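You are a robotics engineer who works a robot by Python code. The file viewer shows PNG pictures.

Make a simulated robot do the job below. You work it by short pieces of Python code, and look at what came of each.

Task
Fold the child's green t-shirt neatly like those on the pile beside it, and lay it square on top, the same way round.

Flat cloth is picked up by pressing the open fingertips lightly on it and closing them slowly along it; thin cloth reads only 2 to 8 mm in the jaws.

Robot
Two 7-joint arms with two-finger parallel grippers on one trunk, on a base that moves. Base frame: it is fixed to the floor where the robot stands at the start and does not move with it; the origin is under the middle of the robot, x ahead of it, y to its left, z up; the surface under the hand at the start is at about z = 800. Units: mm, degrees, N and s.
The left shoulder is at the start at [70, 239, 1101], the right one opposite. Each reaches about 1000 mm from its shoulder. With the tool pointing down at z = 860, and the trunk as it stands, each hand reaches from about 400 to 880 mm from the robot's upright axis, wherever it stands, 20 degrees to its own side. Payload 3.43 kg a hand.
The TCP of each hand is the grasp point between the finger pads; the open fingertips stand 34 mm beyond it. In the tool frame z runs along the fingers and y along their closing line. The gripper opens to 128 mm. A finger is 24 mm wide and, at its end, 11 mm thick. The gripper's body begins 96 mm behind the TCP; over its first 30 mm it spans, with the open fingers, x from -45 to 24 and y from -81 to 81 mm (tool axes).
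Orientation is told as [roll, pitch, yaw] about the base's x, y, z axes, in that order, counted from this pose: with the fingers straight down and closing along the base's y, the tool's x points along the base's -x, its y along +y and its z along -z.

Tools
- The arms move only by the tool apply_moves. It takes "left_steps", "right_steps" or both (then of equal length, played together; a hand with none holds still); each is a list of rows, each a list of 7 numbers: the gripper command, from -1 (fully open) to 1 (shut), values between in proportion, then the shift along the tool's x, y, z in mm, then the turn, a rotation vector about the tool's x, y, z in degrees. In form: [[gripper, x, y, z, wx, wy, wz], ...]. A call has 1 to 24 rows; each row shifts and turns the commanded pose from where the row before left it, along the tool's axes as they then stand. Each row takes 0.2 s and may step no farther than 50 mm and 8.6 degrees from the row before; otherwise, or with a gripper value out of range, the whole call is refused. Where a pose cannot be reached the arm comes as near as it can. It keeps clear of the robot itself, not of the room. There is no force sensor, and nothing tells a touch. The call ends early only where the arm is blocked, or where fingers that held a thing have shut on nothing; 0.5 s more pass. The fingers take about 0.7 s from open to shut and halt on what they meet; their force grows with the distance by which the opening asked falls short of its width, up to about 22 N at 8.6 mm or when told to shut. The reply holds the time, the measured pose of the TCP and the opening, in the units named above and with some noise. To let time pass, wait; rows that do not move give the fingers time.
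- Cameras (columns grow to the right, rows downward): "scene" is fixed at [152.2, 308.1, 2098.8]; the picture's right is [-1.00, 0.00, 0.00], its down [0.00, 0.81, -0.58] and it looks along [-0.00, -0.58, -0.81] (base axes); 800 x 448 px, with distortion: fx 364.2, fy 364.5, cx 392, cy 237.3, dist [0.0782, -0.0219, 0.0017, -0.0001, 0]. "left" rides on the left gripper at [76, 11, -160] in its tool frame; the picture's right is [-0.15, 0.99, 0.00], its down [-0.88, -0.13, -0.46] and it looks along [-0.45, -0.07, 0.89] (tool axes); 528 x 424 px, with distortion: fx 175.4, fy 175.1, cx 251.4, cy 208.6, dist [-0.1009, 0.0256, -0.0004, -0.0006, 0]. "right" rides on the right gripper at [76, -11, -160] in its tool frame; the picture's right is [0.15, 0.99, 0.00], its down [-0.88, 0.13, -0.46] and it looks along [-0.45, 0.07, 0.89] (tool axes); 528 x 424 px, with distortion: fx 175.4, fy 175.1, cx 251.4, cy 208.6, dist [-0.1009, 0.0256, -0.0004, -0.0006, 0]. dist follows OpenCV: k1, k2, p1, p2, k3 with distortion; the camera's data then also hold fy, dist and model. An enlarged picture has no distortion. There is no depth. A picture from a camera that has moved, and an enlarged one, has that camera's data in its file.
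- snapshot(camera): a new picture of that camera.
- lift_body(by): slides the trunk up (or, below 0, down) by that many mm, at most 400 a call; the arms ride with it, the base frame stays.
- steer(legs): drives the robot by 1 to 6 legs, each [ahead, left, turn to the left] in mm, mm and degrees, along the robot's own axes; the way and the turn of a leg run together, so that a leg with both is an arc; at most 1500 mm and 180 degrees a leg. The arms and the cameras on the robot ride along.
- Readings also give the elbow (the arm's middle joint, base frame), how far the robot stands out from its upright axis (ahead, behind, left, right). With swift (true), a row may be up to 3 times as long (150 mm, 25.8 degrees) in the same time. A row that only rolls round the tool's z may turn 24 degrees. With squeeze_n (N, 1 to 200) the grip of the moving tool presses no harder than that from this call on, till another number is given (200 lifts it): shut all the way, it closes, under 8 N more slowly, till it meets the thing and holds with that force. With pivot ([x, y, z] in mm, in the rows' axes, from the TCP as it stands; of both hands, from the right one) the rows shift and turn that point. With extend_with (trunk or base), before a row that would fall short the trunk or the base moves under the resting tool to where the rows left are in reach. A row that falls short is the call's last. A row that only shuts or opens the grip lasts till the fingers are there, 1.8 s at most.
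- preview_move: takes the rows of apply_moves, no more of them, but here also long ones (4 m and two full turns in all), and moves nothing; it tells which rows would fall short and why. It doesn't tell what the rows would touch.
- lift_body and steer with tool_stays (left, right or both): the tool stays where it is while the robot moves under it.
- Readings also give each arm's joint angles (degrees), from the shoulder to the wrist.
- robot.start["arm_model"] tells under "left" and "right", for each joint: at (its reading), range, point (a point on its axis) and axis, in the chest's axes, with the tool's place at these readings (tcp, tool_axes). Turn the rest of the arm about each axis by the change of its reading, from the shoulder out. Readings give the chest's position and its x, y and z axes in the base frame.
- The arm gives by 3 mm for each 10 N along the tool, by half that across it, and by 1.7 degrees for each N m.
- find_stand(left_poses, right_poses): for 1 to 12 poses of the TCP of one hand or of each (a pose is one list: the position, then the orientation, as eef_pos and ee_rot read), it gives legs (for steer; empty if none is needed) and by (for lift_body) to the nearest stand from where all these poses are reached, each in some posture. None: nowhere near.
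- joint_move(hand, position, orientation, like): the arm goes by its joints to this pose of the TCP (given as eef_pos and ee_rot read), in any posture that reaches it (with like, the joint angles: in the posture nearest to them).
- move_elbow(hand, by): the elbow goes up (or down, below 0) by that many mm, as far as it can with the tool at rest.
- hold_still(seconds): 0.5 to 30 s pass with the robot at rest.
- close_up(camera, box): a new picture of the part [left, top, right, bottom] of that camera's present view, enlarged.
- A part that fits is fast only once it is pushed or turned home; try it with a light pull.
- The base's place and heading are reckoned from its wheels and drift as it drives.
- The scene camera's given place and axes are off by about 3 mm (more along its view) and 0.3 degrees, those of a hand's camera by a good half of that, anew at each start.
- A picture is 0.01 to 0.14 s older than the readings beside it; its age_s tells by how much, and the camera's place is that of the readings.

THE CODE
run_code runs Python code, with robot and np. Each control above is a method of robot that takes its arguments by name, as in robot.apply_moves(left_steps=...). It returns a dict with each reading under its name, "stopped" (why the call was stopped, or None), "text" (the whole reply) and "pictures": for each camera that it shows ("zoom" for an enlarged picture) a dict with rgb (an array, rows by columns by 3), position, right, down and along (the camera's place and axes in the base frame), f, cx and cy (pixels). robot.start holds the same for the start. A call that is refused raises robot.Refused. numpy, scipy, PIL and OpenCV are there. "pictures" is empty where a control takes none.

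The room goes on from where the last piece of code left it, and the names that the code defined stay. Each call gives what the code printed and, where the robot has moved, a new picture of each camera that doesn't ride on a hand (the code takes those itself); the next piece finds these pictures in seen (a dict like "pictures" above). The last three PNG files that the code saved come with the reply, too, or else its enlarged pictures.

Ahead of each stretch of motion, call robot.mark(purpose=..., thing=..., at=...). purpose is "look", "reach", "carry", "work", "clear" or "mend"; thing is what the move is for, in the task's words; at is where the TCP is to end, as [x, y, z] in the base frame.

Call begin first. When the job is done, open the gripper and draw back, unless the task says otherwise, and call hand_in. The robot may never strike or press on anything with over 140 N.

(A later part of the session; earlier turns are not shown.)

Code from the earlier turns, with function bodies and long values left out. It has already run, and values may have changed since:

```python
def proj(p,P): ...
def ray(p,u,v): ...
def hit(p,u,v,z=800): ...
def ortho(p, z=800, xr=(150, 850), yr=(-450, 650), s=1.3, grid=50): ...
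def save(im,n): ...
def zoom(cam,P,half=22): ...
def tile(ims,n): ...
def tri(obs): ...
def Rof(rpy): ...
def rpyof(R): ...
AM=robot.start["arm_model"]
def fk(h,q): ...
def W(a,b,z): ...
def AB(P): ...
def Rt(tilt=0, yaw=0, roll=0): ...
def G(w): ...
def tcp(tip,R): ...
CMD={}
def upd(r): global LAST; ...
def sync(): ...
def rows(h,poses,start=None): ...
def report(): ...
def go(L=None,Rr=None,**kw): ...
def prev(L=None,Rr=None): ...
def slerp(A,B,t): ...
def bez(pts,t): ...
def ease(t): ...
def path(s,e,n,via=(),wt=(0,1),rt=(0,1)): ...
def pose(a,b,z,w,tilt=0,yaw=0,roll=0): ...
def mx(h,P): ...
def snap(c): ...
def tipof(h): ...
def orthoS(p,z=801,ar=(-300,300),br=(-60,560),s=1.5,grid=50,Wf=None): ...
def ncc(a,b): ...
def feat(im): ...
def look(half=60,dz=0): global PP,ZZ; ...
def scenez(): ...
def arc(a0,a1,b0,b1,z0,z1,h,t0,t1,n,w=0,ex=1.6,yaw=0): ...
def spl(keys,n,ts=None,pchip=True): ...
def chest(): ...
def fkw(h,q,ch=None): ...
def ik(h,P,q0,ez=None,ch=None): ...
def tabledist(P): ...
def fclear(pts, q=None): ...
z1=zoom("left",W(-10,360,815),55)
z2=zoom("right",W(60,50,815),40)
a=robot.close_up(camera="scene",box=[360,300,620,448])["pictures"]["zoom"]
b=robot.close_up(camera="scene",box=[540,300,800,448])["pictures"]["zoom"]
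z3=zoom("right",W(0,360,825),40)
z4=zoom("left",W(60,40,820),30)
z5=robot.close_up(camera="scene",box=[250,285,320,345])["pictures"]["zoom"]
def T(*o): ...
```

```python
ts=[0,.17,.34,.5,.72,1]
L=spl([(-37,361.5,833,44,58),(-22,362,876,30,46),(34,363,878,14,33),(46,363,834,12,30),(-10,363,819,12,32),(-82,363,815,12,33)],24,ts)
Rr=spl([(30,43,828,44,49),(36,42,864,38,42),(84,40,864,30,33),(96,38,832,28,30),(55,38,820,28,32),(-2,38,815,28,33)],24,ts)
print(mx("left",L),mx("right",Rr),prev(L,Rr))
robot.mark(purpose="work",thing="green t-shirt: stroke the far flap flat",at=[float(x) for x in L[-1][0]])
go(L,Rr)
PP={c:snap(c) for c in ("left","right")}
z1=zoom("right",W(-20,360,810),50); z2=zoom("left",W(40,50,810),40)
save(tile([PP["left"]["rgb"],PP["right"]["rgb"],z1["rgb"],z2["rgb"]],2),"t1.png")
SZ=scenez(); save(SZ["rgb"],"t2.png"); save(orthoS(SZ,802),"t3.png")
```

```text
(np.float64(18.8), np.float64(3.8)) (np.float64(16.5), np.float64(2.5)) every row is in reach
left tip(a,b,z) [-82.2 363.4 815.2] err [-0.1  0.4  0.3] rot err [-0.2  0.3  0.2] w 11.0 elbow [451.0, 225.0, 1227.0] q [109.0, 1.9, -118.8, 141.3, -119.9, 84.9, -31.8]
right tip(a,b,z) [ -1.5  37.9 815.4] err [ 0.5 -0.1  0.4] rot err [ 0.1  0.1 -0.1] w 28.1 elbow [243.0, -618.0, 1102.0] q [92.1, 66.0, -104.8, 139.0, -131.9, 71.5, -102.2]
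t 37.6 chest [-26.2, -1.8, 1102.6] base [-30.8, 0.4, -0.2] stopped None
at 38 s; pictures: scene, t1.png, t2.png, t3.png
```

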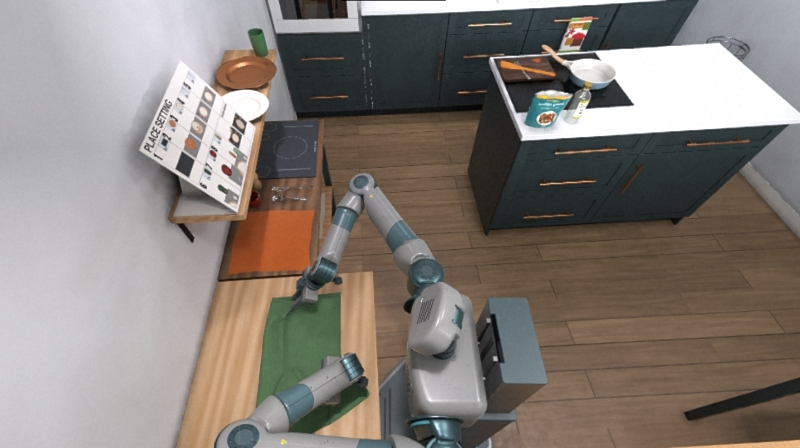

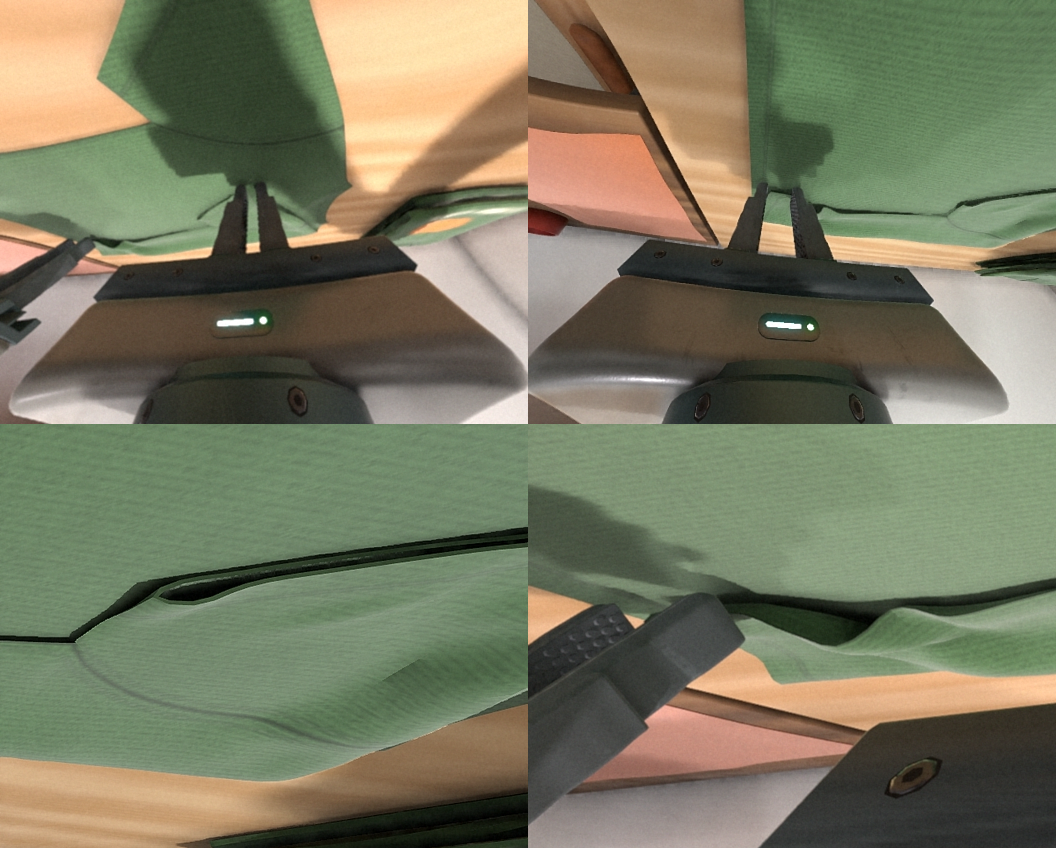

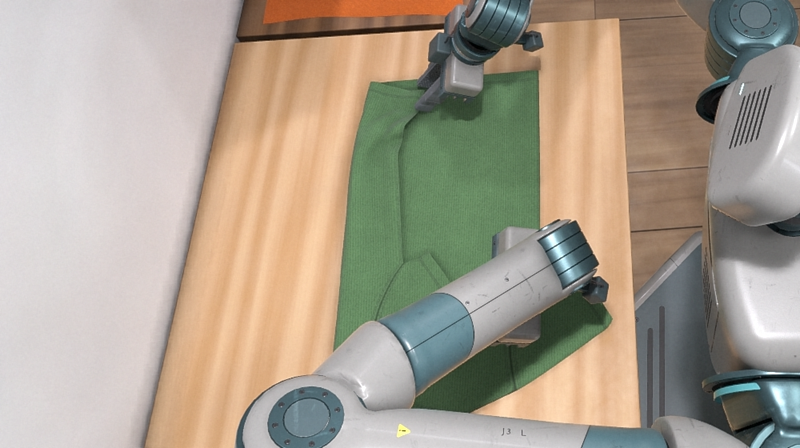

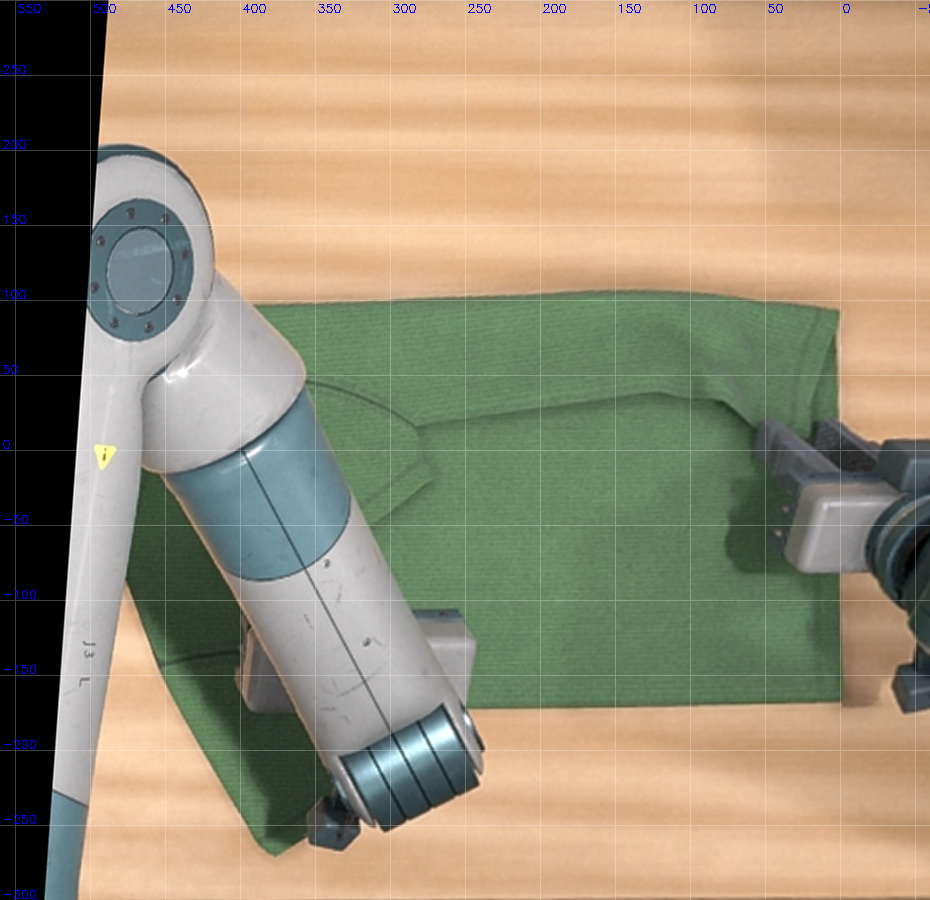

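```python
LIM=np.array(AM["left"]["range"])
def sim(h,poses,ch=None,q=None,show=True):
    q=np.array(LAST[h+"_joint angles"]) if q is None else q
    for P in poses:
        q,e,pts=ik(h,P,q,None,ch)
        m=np.minimum(q-LIM[:,0],LIM[:,1]-q)
        if show: print("  ",h[0],q.round(),"err",round(e,1),"margin",m.min().round(),"j",m.argmin()+1,"elbow",pts[3].round(),"wrist",pts[5].round())
    return q
c,A=chest()
for lift in (60,110,160):
    ch=(c+[0,0,lift],A); print("lift",lift)
    sim("left",[pose(-160,366,880,44,15),pose(-247,366,802,44,0),pose(-180,366,870,0,-10),pose(-115,366,903,0,-24),pose(-60,366,860,0,-38),pose(-18,366,830,0,-48),pose(80,366,815,0,-30)],ch)
    sim("right",[pose(-80,35,880,44,15),pose(-167,35,802,44,0),pose(-140,45,825,0,-10),pose(-108,45,838,0,-24),pose(-95,45,834,0,-38),pose(-87,45,828,0,-48),pose(-15,38,815,0,-30)],ch)
```

```text
lift 60
   l [ 108.    6. -110.  142. -103.   76.  -39.] err 0.0 margin 2.0 j 4 elbow [ 450.  254. 1288.] wrist [ 267.   11. 1141.]
   l [  96.    4. -115.  142. -106.   70.  -37.] err 0.0 margin 2.0 j 4 elbow [ 468.  238. 1193.] wrist [ 250.   10. 1072.]
   l [  98.   17. -104.  130.  -82.   72.  -67.] err 0.0 margin 14.0 j 4 elbow [ 455.  333. 1217.] wrist [ 364.   18. 1136.]
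   l [ 94.  21. -97. 110. -64.  83. -90.] err 0.0 margin 32.0 j 6 elbow [ 451.  360. 1189.] wrist [ 491.   27. 1150.]
   l [  86.   17.  -97.   86.  -57.   93. -108.] err 0.0 margin 22.0 j 6 elbow [ 457.  335. 1127.] wrist [ 602.   35. 1073.]
   l [  80.   11.  -98.   64.  -54.  104. -122.] err 0.0 margin 11.0 j 6 elbow [ 460.  286. 1087.] wrist [ 679.   40. 1011.]
   l [  85.    8. -100.   55.  -65.   97. -129.] err 0.0 margin 18.0 j 6 elbow [ 466.  265. 1117.] wrist [ 711.   42. 1049.]
   r [  97.   67. -104.  139. -107.   78. -110.] err 0.0 margin 5.0 j 4 elbow [ 236. -622. 1181.] wrist [ 370. -314. 1141.]
   r [  90.   67. -109.  140. -105.   78. -109.] err 0.0 margin 4.0 j 4 elbow [ 236. -622. 1152.] wrist [ 353. -315. 1072.]
   r [  93.   60. -107.  129.  -89.   82. -116.] err 0.0 margin 15.0 j 4 elbow [ 281. -596. 1165.] wrist [ 426. -300. 1091.]
   r [  92.   52. -105.  112.  -74.   91. -126.] err 0.0 margin 24.0 j 6 elbow [ 328. -559. 1164.] wrist [ 521. -293. 1085.]
   r [  89.   45. -106.   96.  -65.  100. -134.] err 0.0 margin 15.0 j 6 elbow [ 365. -520. 1146.] wrist [ 590. -288. 1047.]
   r [  86.   39. -107.   84.  -60.  107. -139.] err 0.0 margin 8.0 j 6 elbow [ 389. -488. 1126.] wrist [ 632. -285. 1009.]
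   r [  88.   41. -105.   85.  -71.   97. -141.] err 0.0 margin 18.0 j 6 elbow [ 385. -495. 1143.] wrist [ 639. -292. 1049.]
lift 110
   l [ 103.    4. -117.  141. -112.   76.  -36.] err 0.0 margin 3.0 j 4 elbow [ 461.  241. 1295.] wrist [ 267.   11. 1141.]
   l [  91.    3. -121.  139. -114.   70.  -36.] err 0.0 margin 5.0 j 4 elbow [ 469.  233. 1201.] wrist [ 250.   10. 1072.]
   l [  95.   16. -110.  128.  -88.   68.  -66.] err 0.0 margin 16.0 j 4 elbow [ 460.  325. 1240.] wrist [ 364.   18. 1136.]
   l [  91.   20. -102.  109.  -68.   79.  -92.] err 0.0 margin 35.0 j 4 elbow [ 453.  356. 1217.] wrist [ 491.   27. 1150.]
   l [  83.   16. -101.   84.  -60.   89. -111.] err 0.0 margin 26.0 j 6 elbow [ 456.  328. 1154.] wrist [ 602.   35. 1073.]
   l [  77.    9. -100.   59.  -56.  102. -126.] err 0.0 margin 13.0 j 6 elbow [ 456.  273. 1112.] wrist [ 679.   40. 1011.]
   l [  81.    6. -103.   51.  -66.   94. -132.] err 0.0 margin 21.0 j 6 elbow [ 463.  253. 1141.] wrist [ 711.   42. 1049.]
   r [  92.   66. -107.  138. -116.   74. -108.] err 0.0 margin 6.0 j 4 elbow [ 242. -619. 1210.] wrist [ 370. -314. 1141.]
   r [  85.   65. -113.  137. -113.   73. -108.] err 0.0 margin 7.0 j 4 elbow [ 245. -616. 1180.] wrist [ 353. -315. 1072.]
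   r [  88.   59. -110.  127.  -95.   78. -116.] err 0.0 margin 17.0 j 4 elbow [ 287. -591. 1193.] wrist [ 426. -300. 1091.]
   r [  88.   51. -107.  109.  -78.   87. -128.] err 0.0 margin 28.0 j 6 elbow [ 333. -554. 1191.] wrist [ 521. -293. 1085.]
   r [  84.   44. -108.   93.  -68.   96. -136.] err 0.0 margin 19.0 j 6 elbow [ 369. -513. 1171.] wrist [ 590. -288. 1047.]
   r [  81.   38. -108.   81.  -63.  104. -142.] err 0.0 margin 11.0 j 6 elbow [ 392. -478. 1149.] wrist [ 632. -285. 1009.]
   r [  84.   39. -106.   82.  -73.   93. -143.] err 0.0 margin 22.0 j 6 elbow [ 389. -486. 1167.] wrist [ 639. -292. 1049.]
lift 160
   l [  97.    3. -122.  138. -119.   76.  -35.] err 0.0 margin 6.0 j 4 elbow [ 468.  232. 1300.] wrist [ 267.   11. 1141.]
   l [  85.    2. -126.  135. -120.   69.  -36.] err 0.0 margin 9.0 j 4 elbow [ 466.  231. 1210.] wrist [ 250.   10. 1072.]
   l [  92.   14. -115.  126.  -94.   65.  -66.] err 0.0 margin 18.0 j 4 elbow [ 462.  315. 1263.] wrist [ 364.   18. 1136.]
   l [  88.   19. -106.  107.  -72.   75.  -94.] err 0.0 margin 37.0 j 4 elbow [ 454.  350. 1243.] wrist [ 491.   27. 1150.]
   l [  80.   15. -104.   81.  -62.   87. -115.] err 0.0 margin 28.0 j 6 elbow [ 453.  319. 1179.] wrist [ 602.   35. 1073.]
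   l [  74.    6. -103.   53.  -57.  100. -131.] err 0.0 margin 15.0 j 6 elbow [ 450.  255. 1136.] wrist [ 679.   40. 1011.]
   l [  78.    4. -105.   45.  -66.   91. -137.] err 0.0 margin 24.0 j 6 elbow [ 457.  235. 1163.] wrist [ 711.   42. 1049.]
   r [  86.   65. -110.  136. -123.   70. -106.] err 0.0 margin 8.0 j 4 elbow [ 249. -614. 1238.] wrist [ 370. -314. 1141.]
   r [  79.   63. -115.  133. -119.   69. -107.] err 0.0 margin 11.0 j 4 elbow [ 254. -608. 1207.] wrist [ 353. -315. 1072.]
   r [  83.   57. -112.  124. -100.   74. -116.] err 0.0 margin 20.0 j 4 elbow [ 294. -583. 1219.] wrist [ 426. -300. 1091.]
   r [  83.   49. -109.  106.  -82.   83. -129.] err 0.0 margin 32.0 j 6 elbow [ 338. -546. 1216.] wrist [ 521. -293. 1085.]
   r [  80.   42. -109.   89.  -71.   93. -139.] err 0.0 margin 22.0 j 6 elbow [ 373. -502. 1193.] wrist [ 590. -288. 1047.]
   r [  77.   36. -109.   76.  -66.  101. -145.] err 0.0 margin 14.0 j 6 elbow [ 394. -464. 1170.] wrist [ 632. -285. 1009.]
   r [  80.   37. -107.   78.  -75.   90. -145.] err 0.0 margin 25.0 j 6 elbow [ 392. -475. 1189.] wrist [ 639. -292. 1049.]
at 38 s; pictures: none, as the robot has not moved
```

```python
eL=pose(-247,365,830,40,0); eR=pose(-166,33,830,40,0)
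robot.mark(purpose="reach",thing="green t-shirt: near sleeve and near hem corner",at=[float(x) for x in eL[0]])
r=robot.lift_body(by=110); upd(r); sync()
PT={c:snap(c) for c in ("left","right")}
L=path(CMD["left"],eL,9,via=[(CMD["left"][0]+eL[0])/2+np.array([0,0,25])]); Rr=path(CMD["right"],eR,9,via=[(CMD["right"][0]+eR[0])/2+np.array([0,0,25])])
t=prev(L,Rr); print(mx("left",L),mx("right",Rr),t)
if t.startswith("every"):
    go(L,Rr); look(60,15)
    save(np.hstack([orthoS(PP["left"],802,(-320,140),(220,560),1.8,20),orthoS(PP["right"],802,(-320,140),(-60,280),1.8,20)]),"t2.png")
    SZ=scenez(); save(np.hstack([orthoS(SZ,802,s=1.2),orthoS(PT["left"],804,s=1.2)]),"t3.png")
```

```text
(np.float64(25.5), np.float64(4.8)) (np.float64(25.2), np.float64(4.8)) every row is in reach
left tip(a,b,z) [-247.1  366.3  829.9] err [-0.4  1.3 -0.1] rot err [ 0.  -0.4 -0.3] w 39.9 elbow [469.0, 233.0, 1223.0] q [93.4, 3.0, -117.4, 141.5, -110.4, 71.1, -35.0]
right tip(a,b,z) [-165.8   32.4  830.9] err [-0.  -0.6  0.9] rot err [ 0.  -0.5  0. ] w 39.1 elbow [236.0, -621.0, 1193.0] q [87.7, 66.8, -110.7, 139.7, -109.0, 76.1, -108.5]
t 41.6 chest [-26.1, -2.2, 1212.3] base [-30.8, 0.4, -0.2] stopped None
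at 42 s; pictures: scene, t1.png, t2.png, t3.png
```

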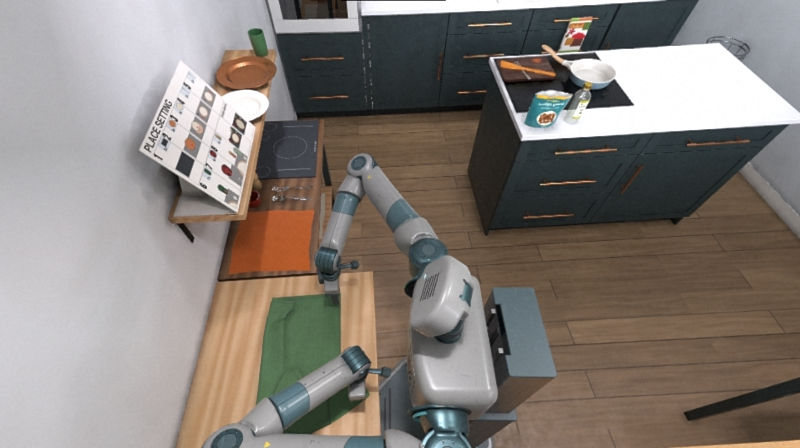

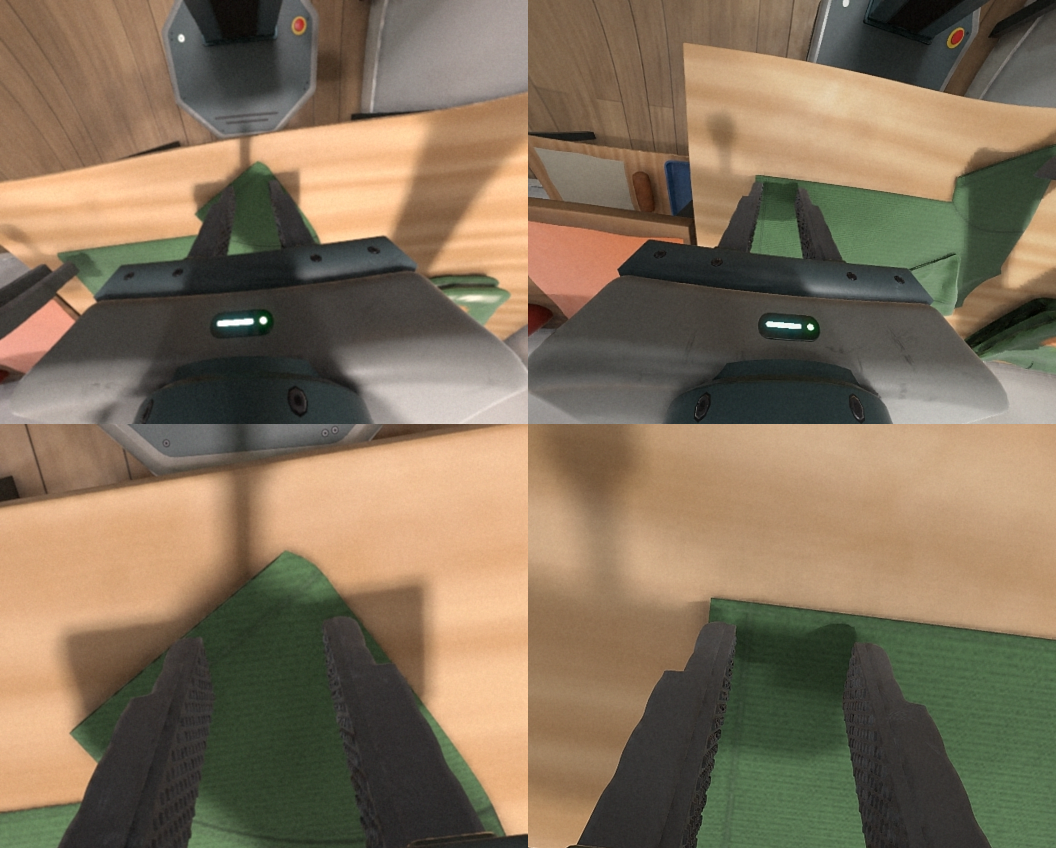

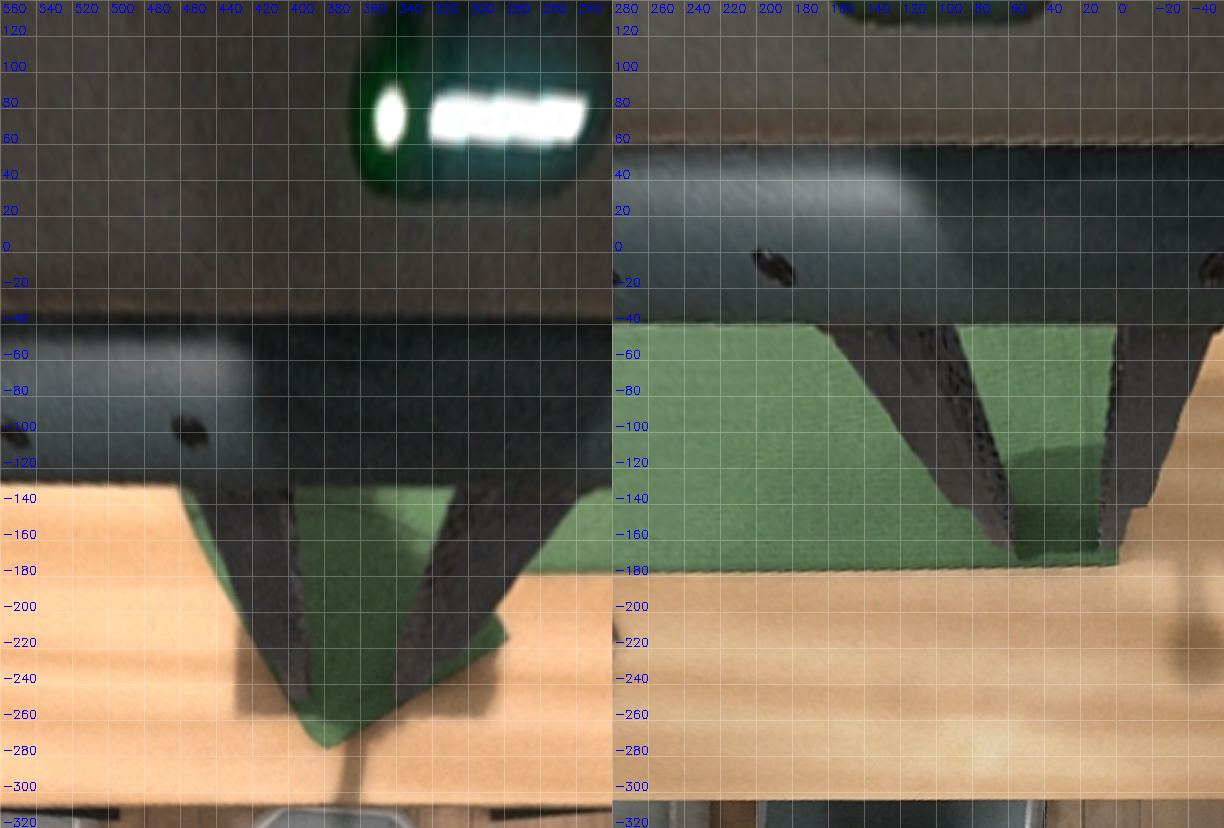

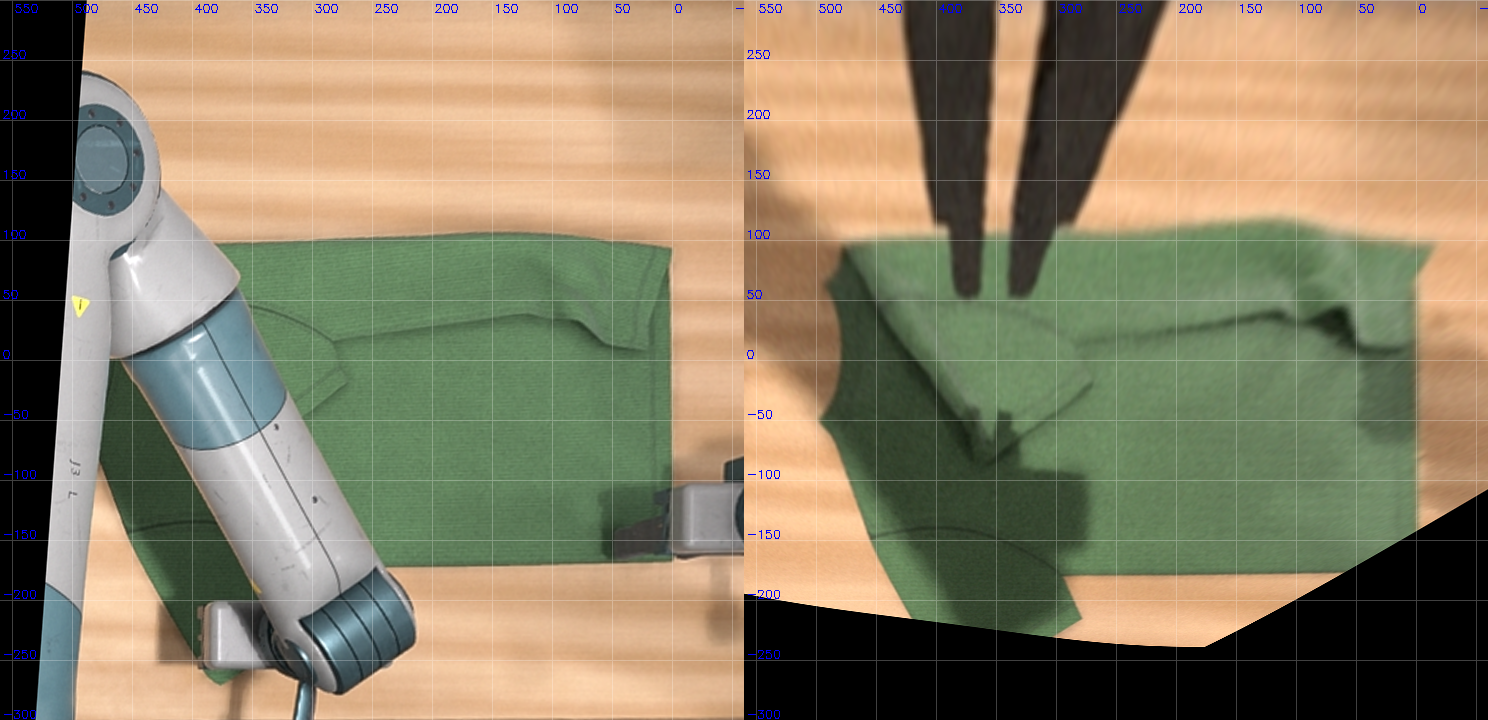

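```python
eL=pose(-248,365,799.5,40,0); eR=pose(-165,33,799.3,40,0)
robot.mark(purpose="work",thing="green t-shirt: pinch near sleeve and near hem corner",at=[float(x) for x in eL[0]])
ws=[40,35,30,25,20,14,8,0,0]
L=path(CMD["left"],eL,4)+[pose(-248,365-3*min(1,(40-w)/36),799.7,w,0) for w in ws]
Rr=path(CMD["right"],eR,4)+[pose(-165,33+12*min(1,(40-w)/36),799.5,w,0) for w in ws]
go(L,Rr); look(60)
SZ=scenez(); save(orthoS(SZ,802),"t3.png")
save(np.hstack([orthoS(PP["left"],802,(-320,0),(220,560),1.8,20),orthoS(PP["right"],802,(-320,0),(-60,280),1.8,20)]),"t2.png")
```

```text
left tip(a,b,z) [-247.5  363.2  802.3] err [0.1 1.2 2.6] rot err [ 0.1 -0.4 -0.3] w 3.8 elbow [469.0, 227.0, 1200.0] q [90.5, 2.1, -120.7, 139.2, -114.1, 70.6, -35.0]
right tip(a,b,z) [-163.8   43.5  802.2] err [ 1.  -1.2  2.7] rot err [-0.4 -0.5 -0.2] w 8.4 elbow [254.0, -610.0, 1177.0] q [83.5, 63.7, -111.4, 138.0, -113.5, 74.7, -105.6]
t 44.5 chest [-26.8, -2.0, 1212.5] base [-30.8, 0.4, -0.2] stopped None
at 45 s; pictures: scene, t1.png, t3.png, t2.png
```

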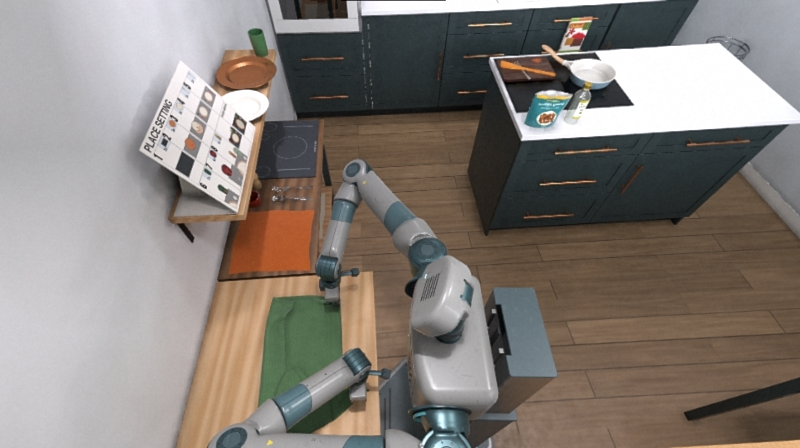

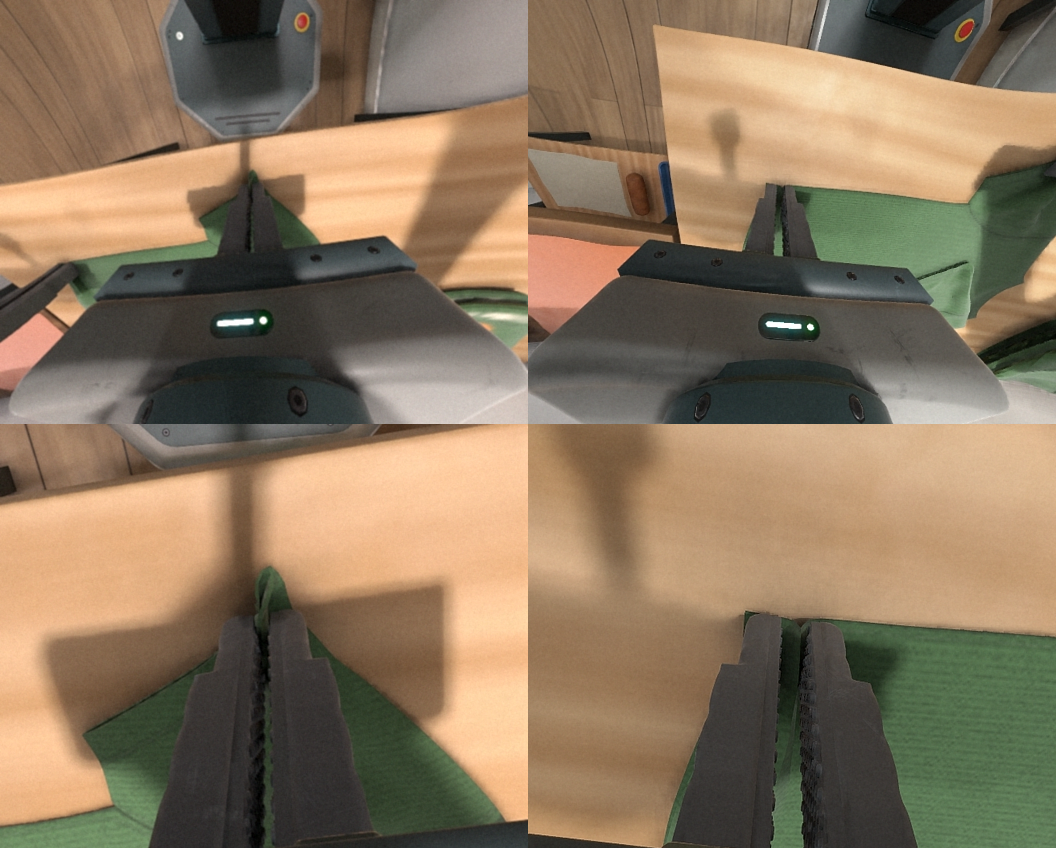

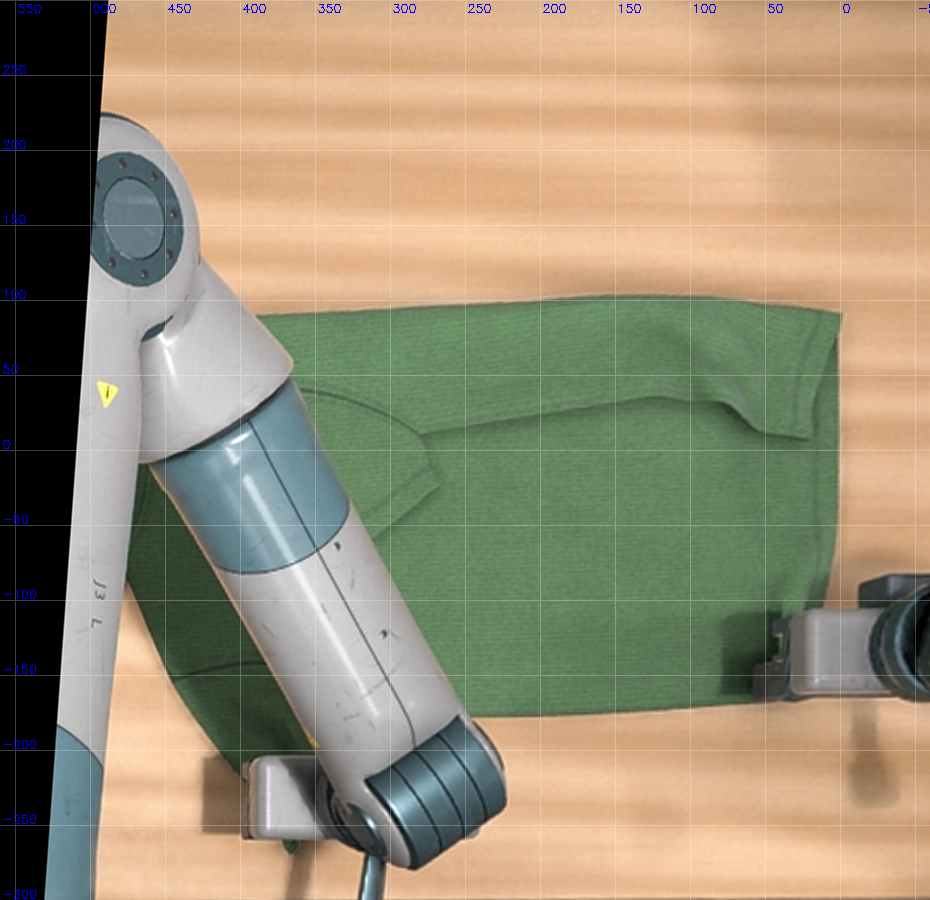

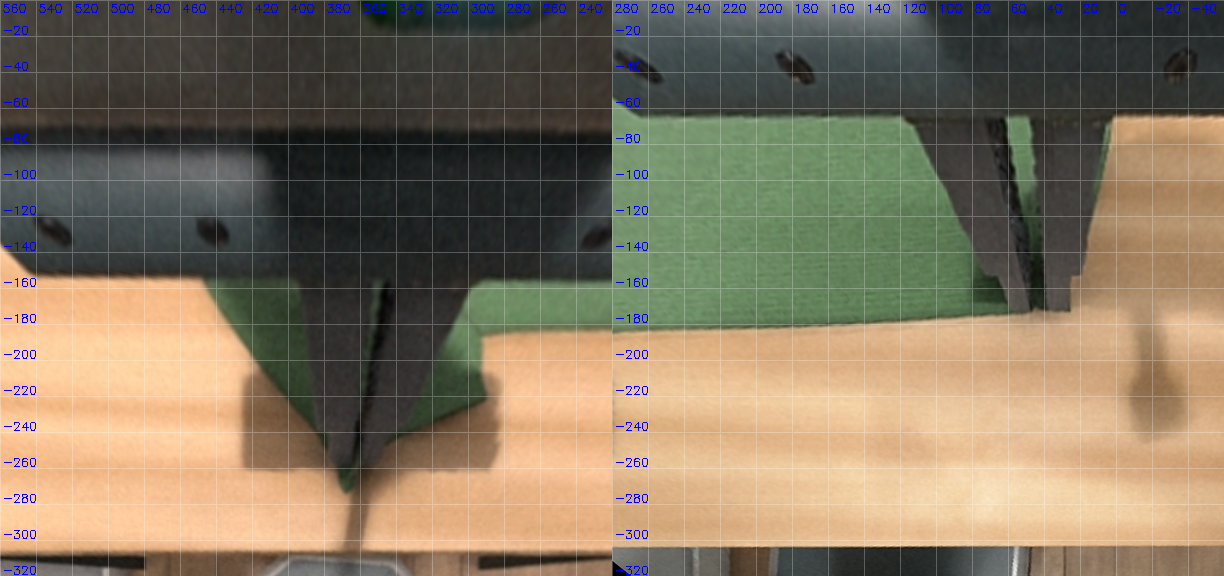

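```python
ts=[0,.25,.5,.76,1]
L=spl([(-248,363,802,0,0),(-196,364,862,0,-10),(-126,365,897,0,-25),(-74,366,866,0,-39),(-38,366,832,0,-48)],18,ts)
Rr=spl([(-164,44,802,0,0),(-146,43,825,0,-10),(-116,42,838,0,-25),(-101,40,835,0,-39),(-91,38,828,0,-48)],18,ts)
t=prev(L,Rr); print(mx("left",L),mx("right",Rr),t)
robot.mark(purpose="work",thing="green t-shirt: fold near side in",at=[float(x) for x in L[-1][0]])
if t.startswith("every"):
    go(L,Rr); look(70)
    SZ=scenez(); save(orthoS(SZ,802),"t3.png")
    save(np.hstack([orthoS(PP["left"],805,(-250,100),(180,560),1.8,20),orthoS(PP["right"],805,(-250,100),(-60,300),1.8,20)]),"t2.png")
```

```text
(np.float64(21.1), np.float64(3.5)) (np.float64(10.1), np.float64(3.5)) every row is in reach
left tip(a,b,z) [-37.7 366.1 833.1] err [ 0.1 -0.   1.3] rot err [ 0.2 -0.5 -0.1] w 3.8 elbow [461.0, 289.0, 1141.0] q [81.7, 10.8, -108.0, 67.9, -49.8, 94.2, -124.0]
right tip(a,b,z) [-90.7  37.8 829.6] err [ 0.2 -0.3  1.6] rot err [ 0.2 -0.2 -0. ] w 3.8 elbow [389.0, -485.0, 1164.0] q [84.1, 39.0, -112.0, 83.2, -61.7, 101.4, -142.6]
t 48.7 chest [-24.3, -1.3, 1211.8] base [-30.8, 0.4, -0.2] stopped None
at 49 s; pictures: scene, t1.png, t3.png, t2.png
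```

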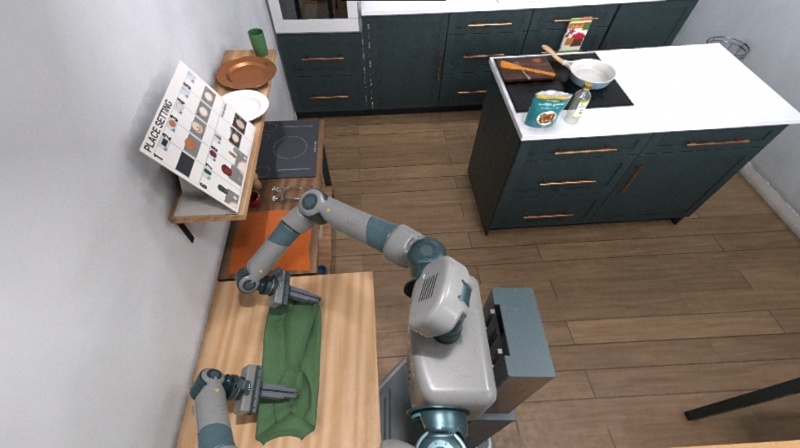

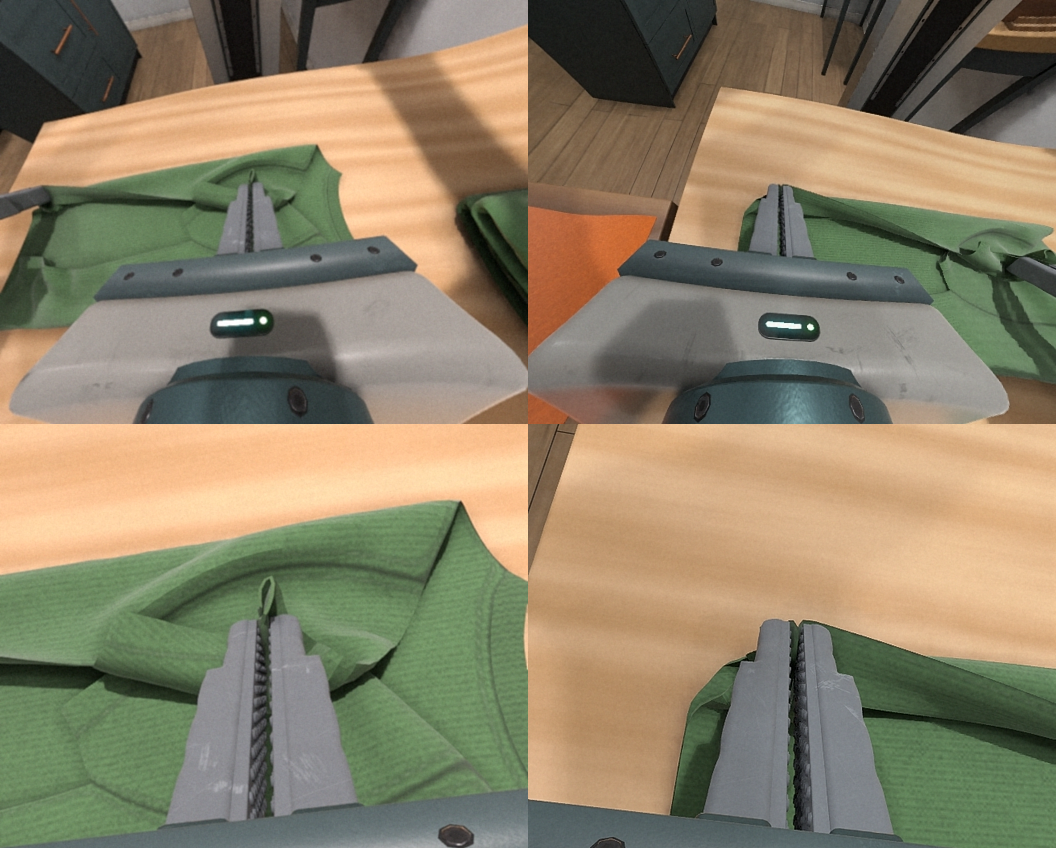

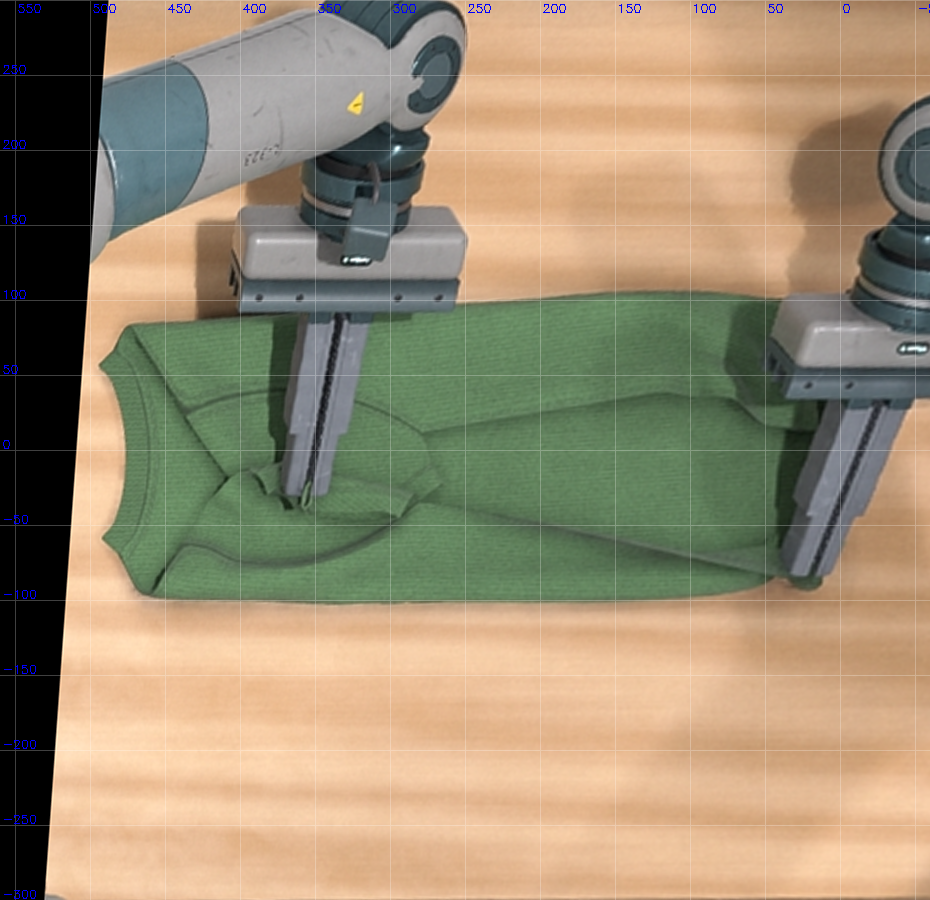

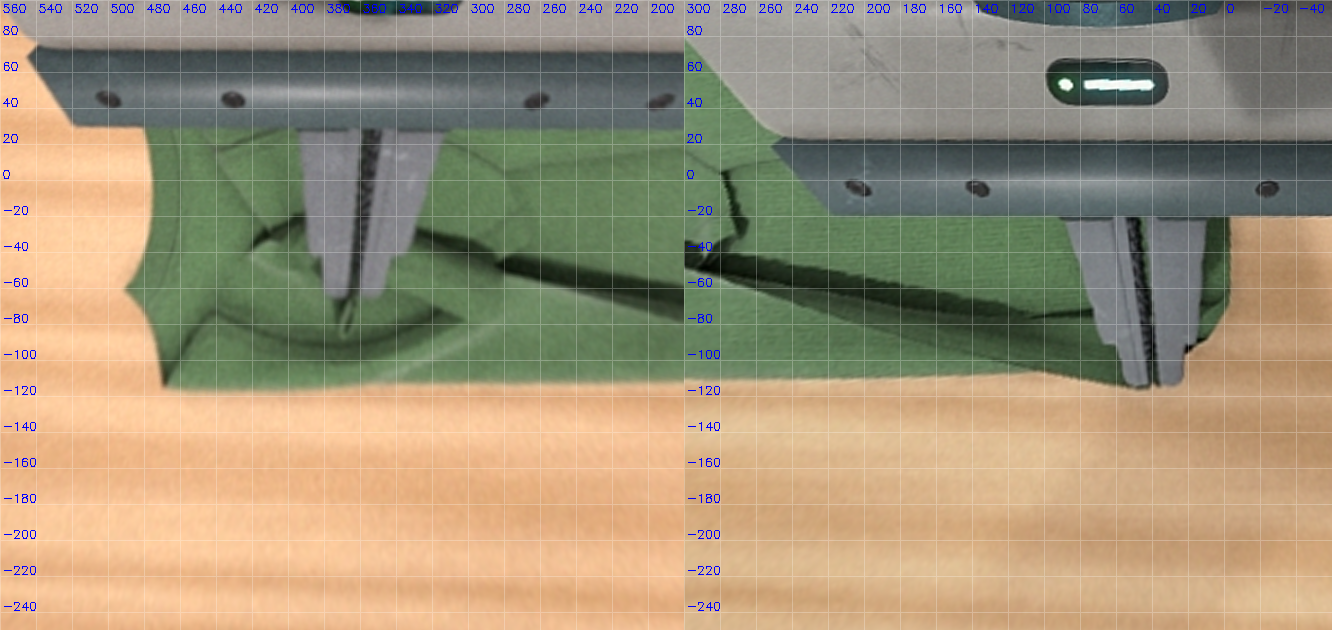

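```python
ts=[0,.2,.4,.7,1]
L=spl([(-38,366,832,0,-48),(-37,366,832,18,-48),(-34,366,833,40,-48),(-20,366,856,40,-42),(-24,366,880,24,-34)],9,ts)
Rr=spl([(-91,38,828,0,-48),(-87,37,828,18,-48),(-81,35,828,40,-48),(-62,34,846,40,-42),(-64,34,868,32,-34)],9,ts)
robot.mark(purpose="clear",thing="green t-shirt: near side",at=[float(x) for x in L[-1][0]])
go(L,Rr)
PP={c:snap(c) for c in ("left","right")}
z1=zoom("left",W(-50,366,830),50); z2=zoom("right",W(-85,50,825),45); z3=zoom("right",W(-45,366,830),40); z4=zoom("left",W(-85,50,820),30)
save(tile([z1["rgb"],z2["rgb"],z3["rgb"],z4["rgb"]],2),"t1.png")
SZ=scenez(); save(SZ["rgb"],"t2.png"); save(orthoS(SZ,802),"t3.png")
```

```text
left tip(a,b,z) [-22.9 366.6 880.3] err [0.9 0.5 0.4] rot err [ 0.2 -0.4 -0.2] w 23.6 elbow [462.0, 320.0, 1209.0] q [90.8, 14.9, -108.1, 82.6, -55.4, 85.5, -115.4]
right tip(a,b,z) [-63.1  33.7 868.8] err [ 0.8 -0.2  0.8] rot err [-0.2 -0.1  0. ] w 31.9 elbow [368.0, -517.0, 1204.0] q [90.4, 44.3, -108.9, 93.4, -67.7, 96.1, -137.4]
t 51.2 chest [-24.1, -1.4, 1212.2] base [-30.8, 0.4, -0.2] stopped None
at 51 s; pictures: scene, t1.png, t2.png, t3.png
```

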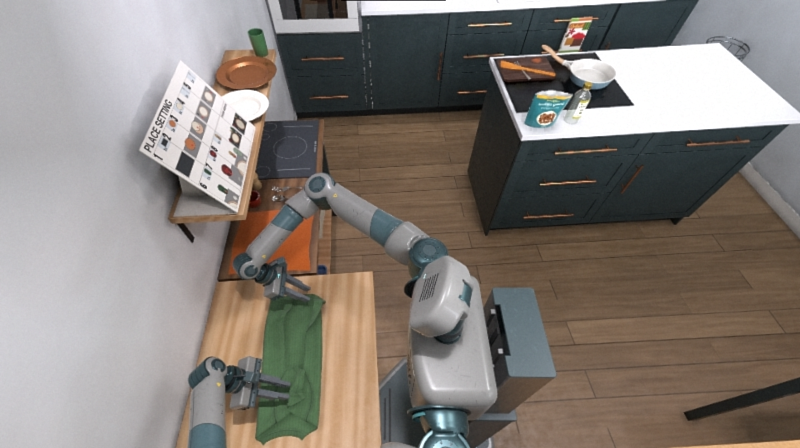

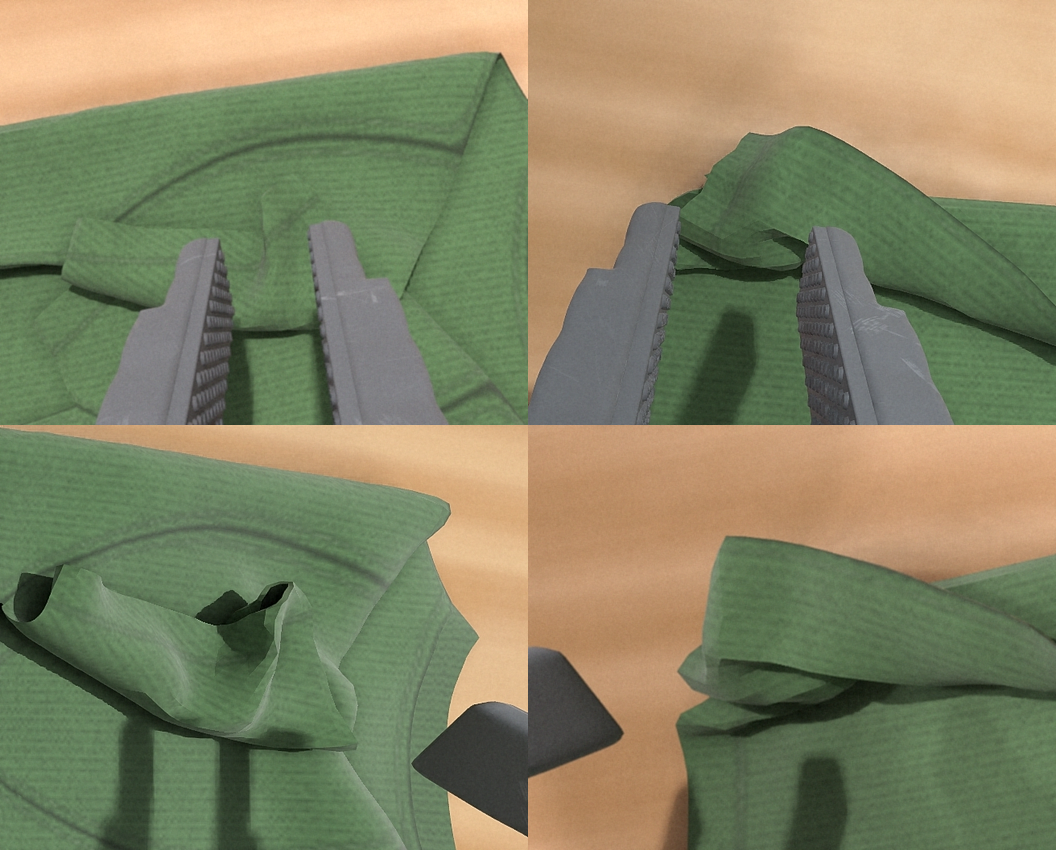

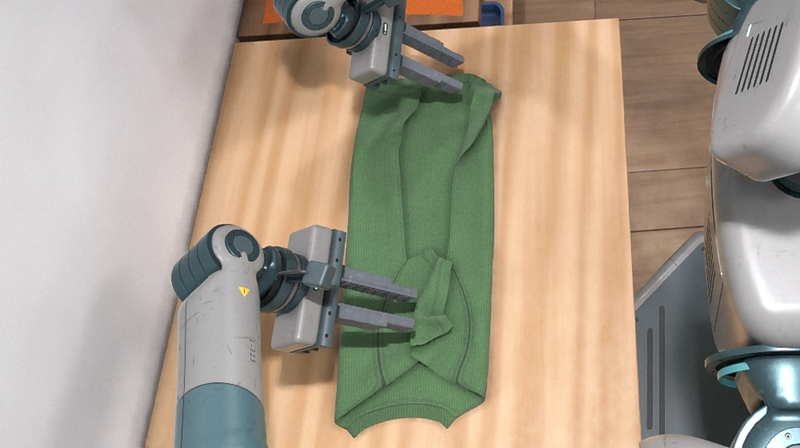

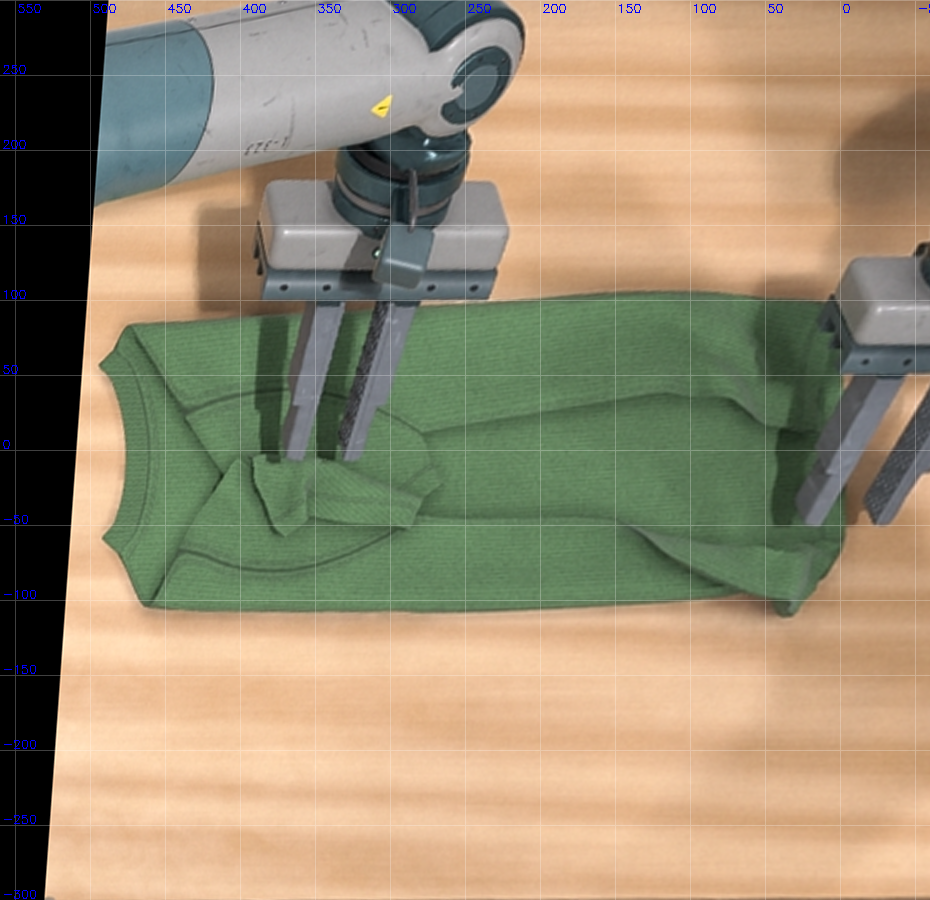

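```python
print("sleeve tip",T((z1,263,196),(z3,292,583-425)))
print("sleeve tip/scene",T((SZ,452,328),(z3,292,583-425)))
print("cuff low corner",T((z1,77,218),(z3,65,565-425)))
print("cuff mid",T((z1,215,230),(z3,225,626-425)))
print("bend",AB(hit(z1,270,332,809)).round(1))
print("hem corner",T((z2,750-528,133),(z4,712-528,570-425)), T((z2,800-528,126),(z4,726-528,537-425)))
print("hem bend",AB(hit(z2,780-528,268,808)).round(1))
z5=robot.close_up(camera="scene",box=[290,280,345,330])["pictures"]["zoom"]; z6=robot.close_up(camera="scene",box=[265,360,330,425])["pictures"]["zoom"]
save(np.vstack([z5["rgb"],z6["rgb"]]),"t2.png")
```

```text
sleeve tip (array([-61.3, 366.1, 833. ]), [3.12, 3.12])
sleeve tip/scene (array([-64.2, 378.8, 825.9]), [1.81, 1.81])
cuff low corner (array([-62.1, 294.9, 825.4]), [0.5, 0.5])
cuff mid (array([-48.3, 346.8, 830.3]), [0.67, 0.67])
bend [-11.8 360.7 809. ]
hem corner (array([-108.4,   33.6,  827.2]), [0.88, 0.88]) (array([-111.7,   48.5,  834.7]), [0.59, 0.59])
hem bend [-71.5  50.2 808. ]
at 51 s; pictures: t2.png
```

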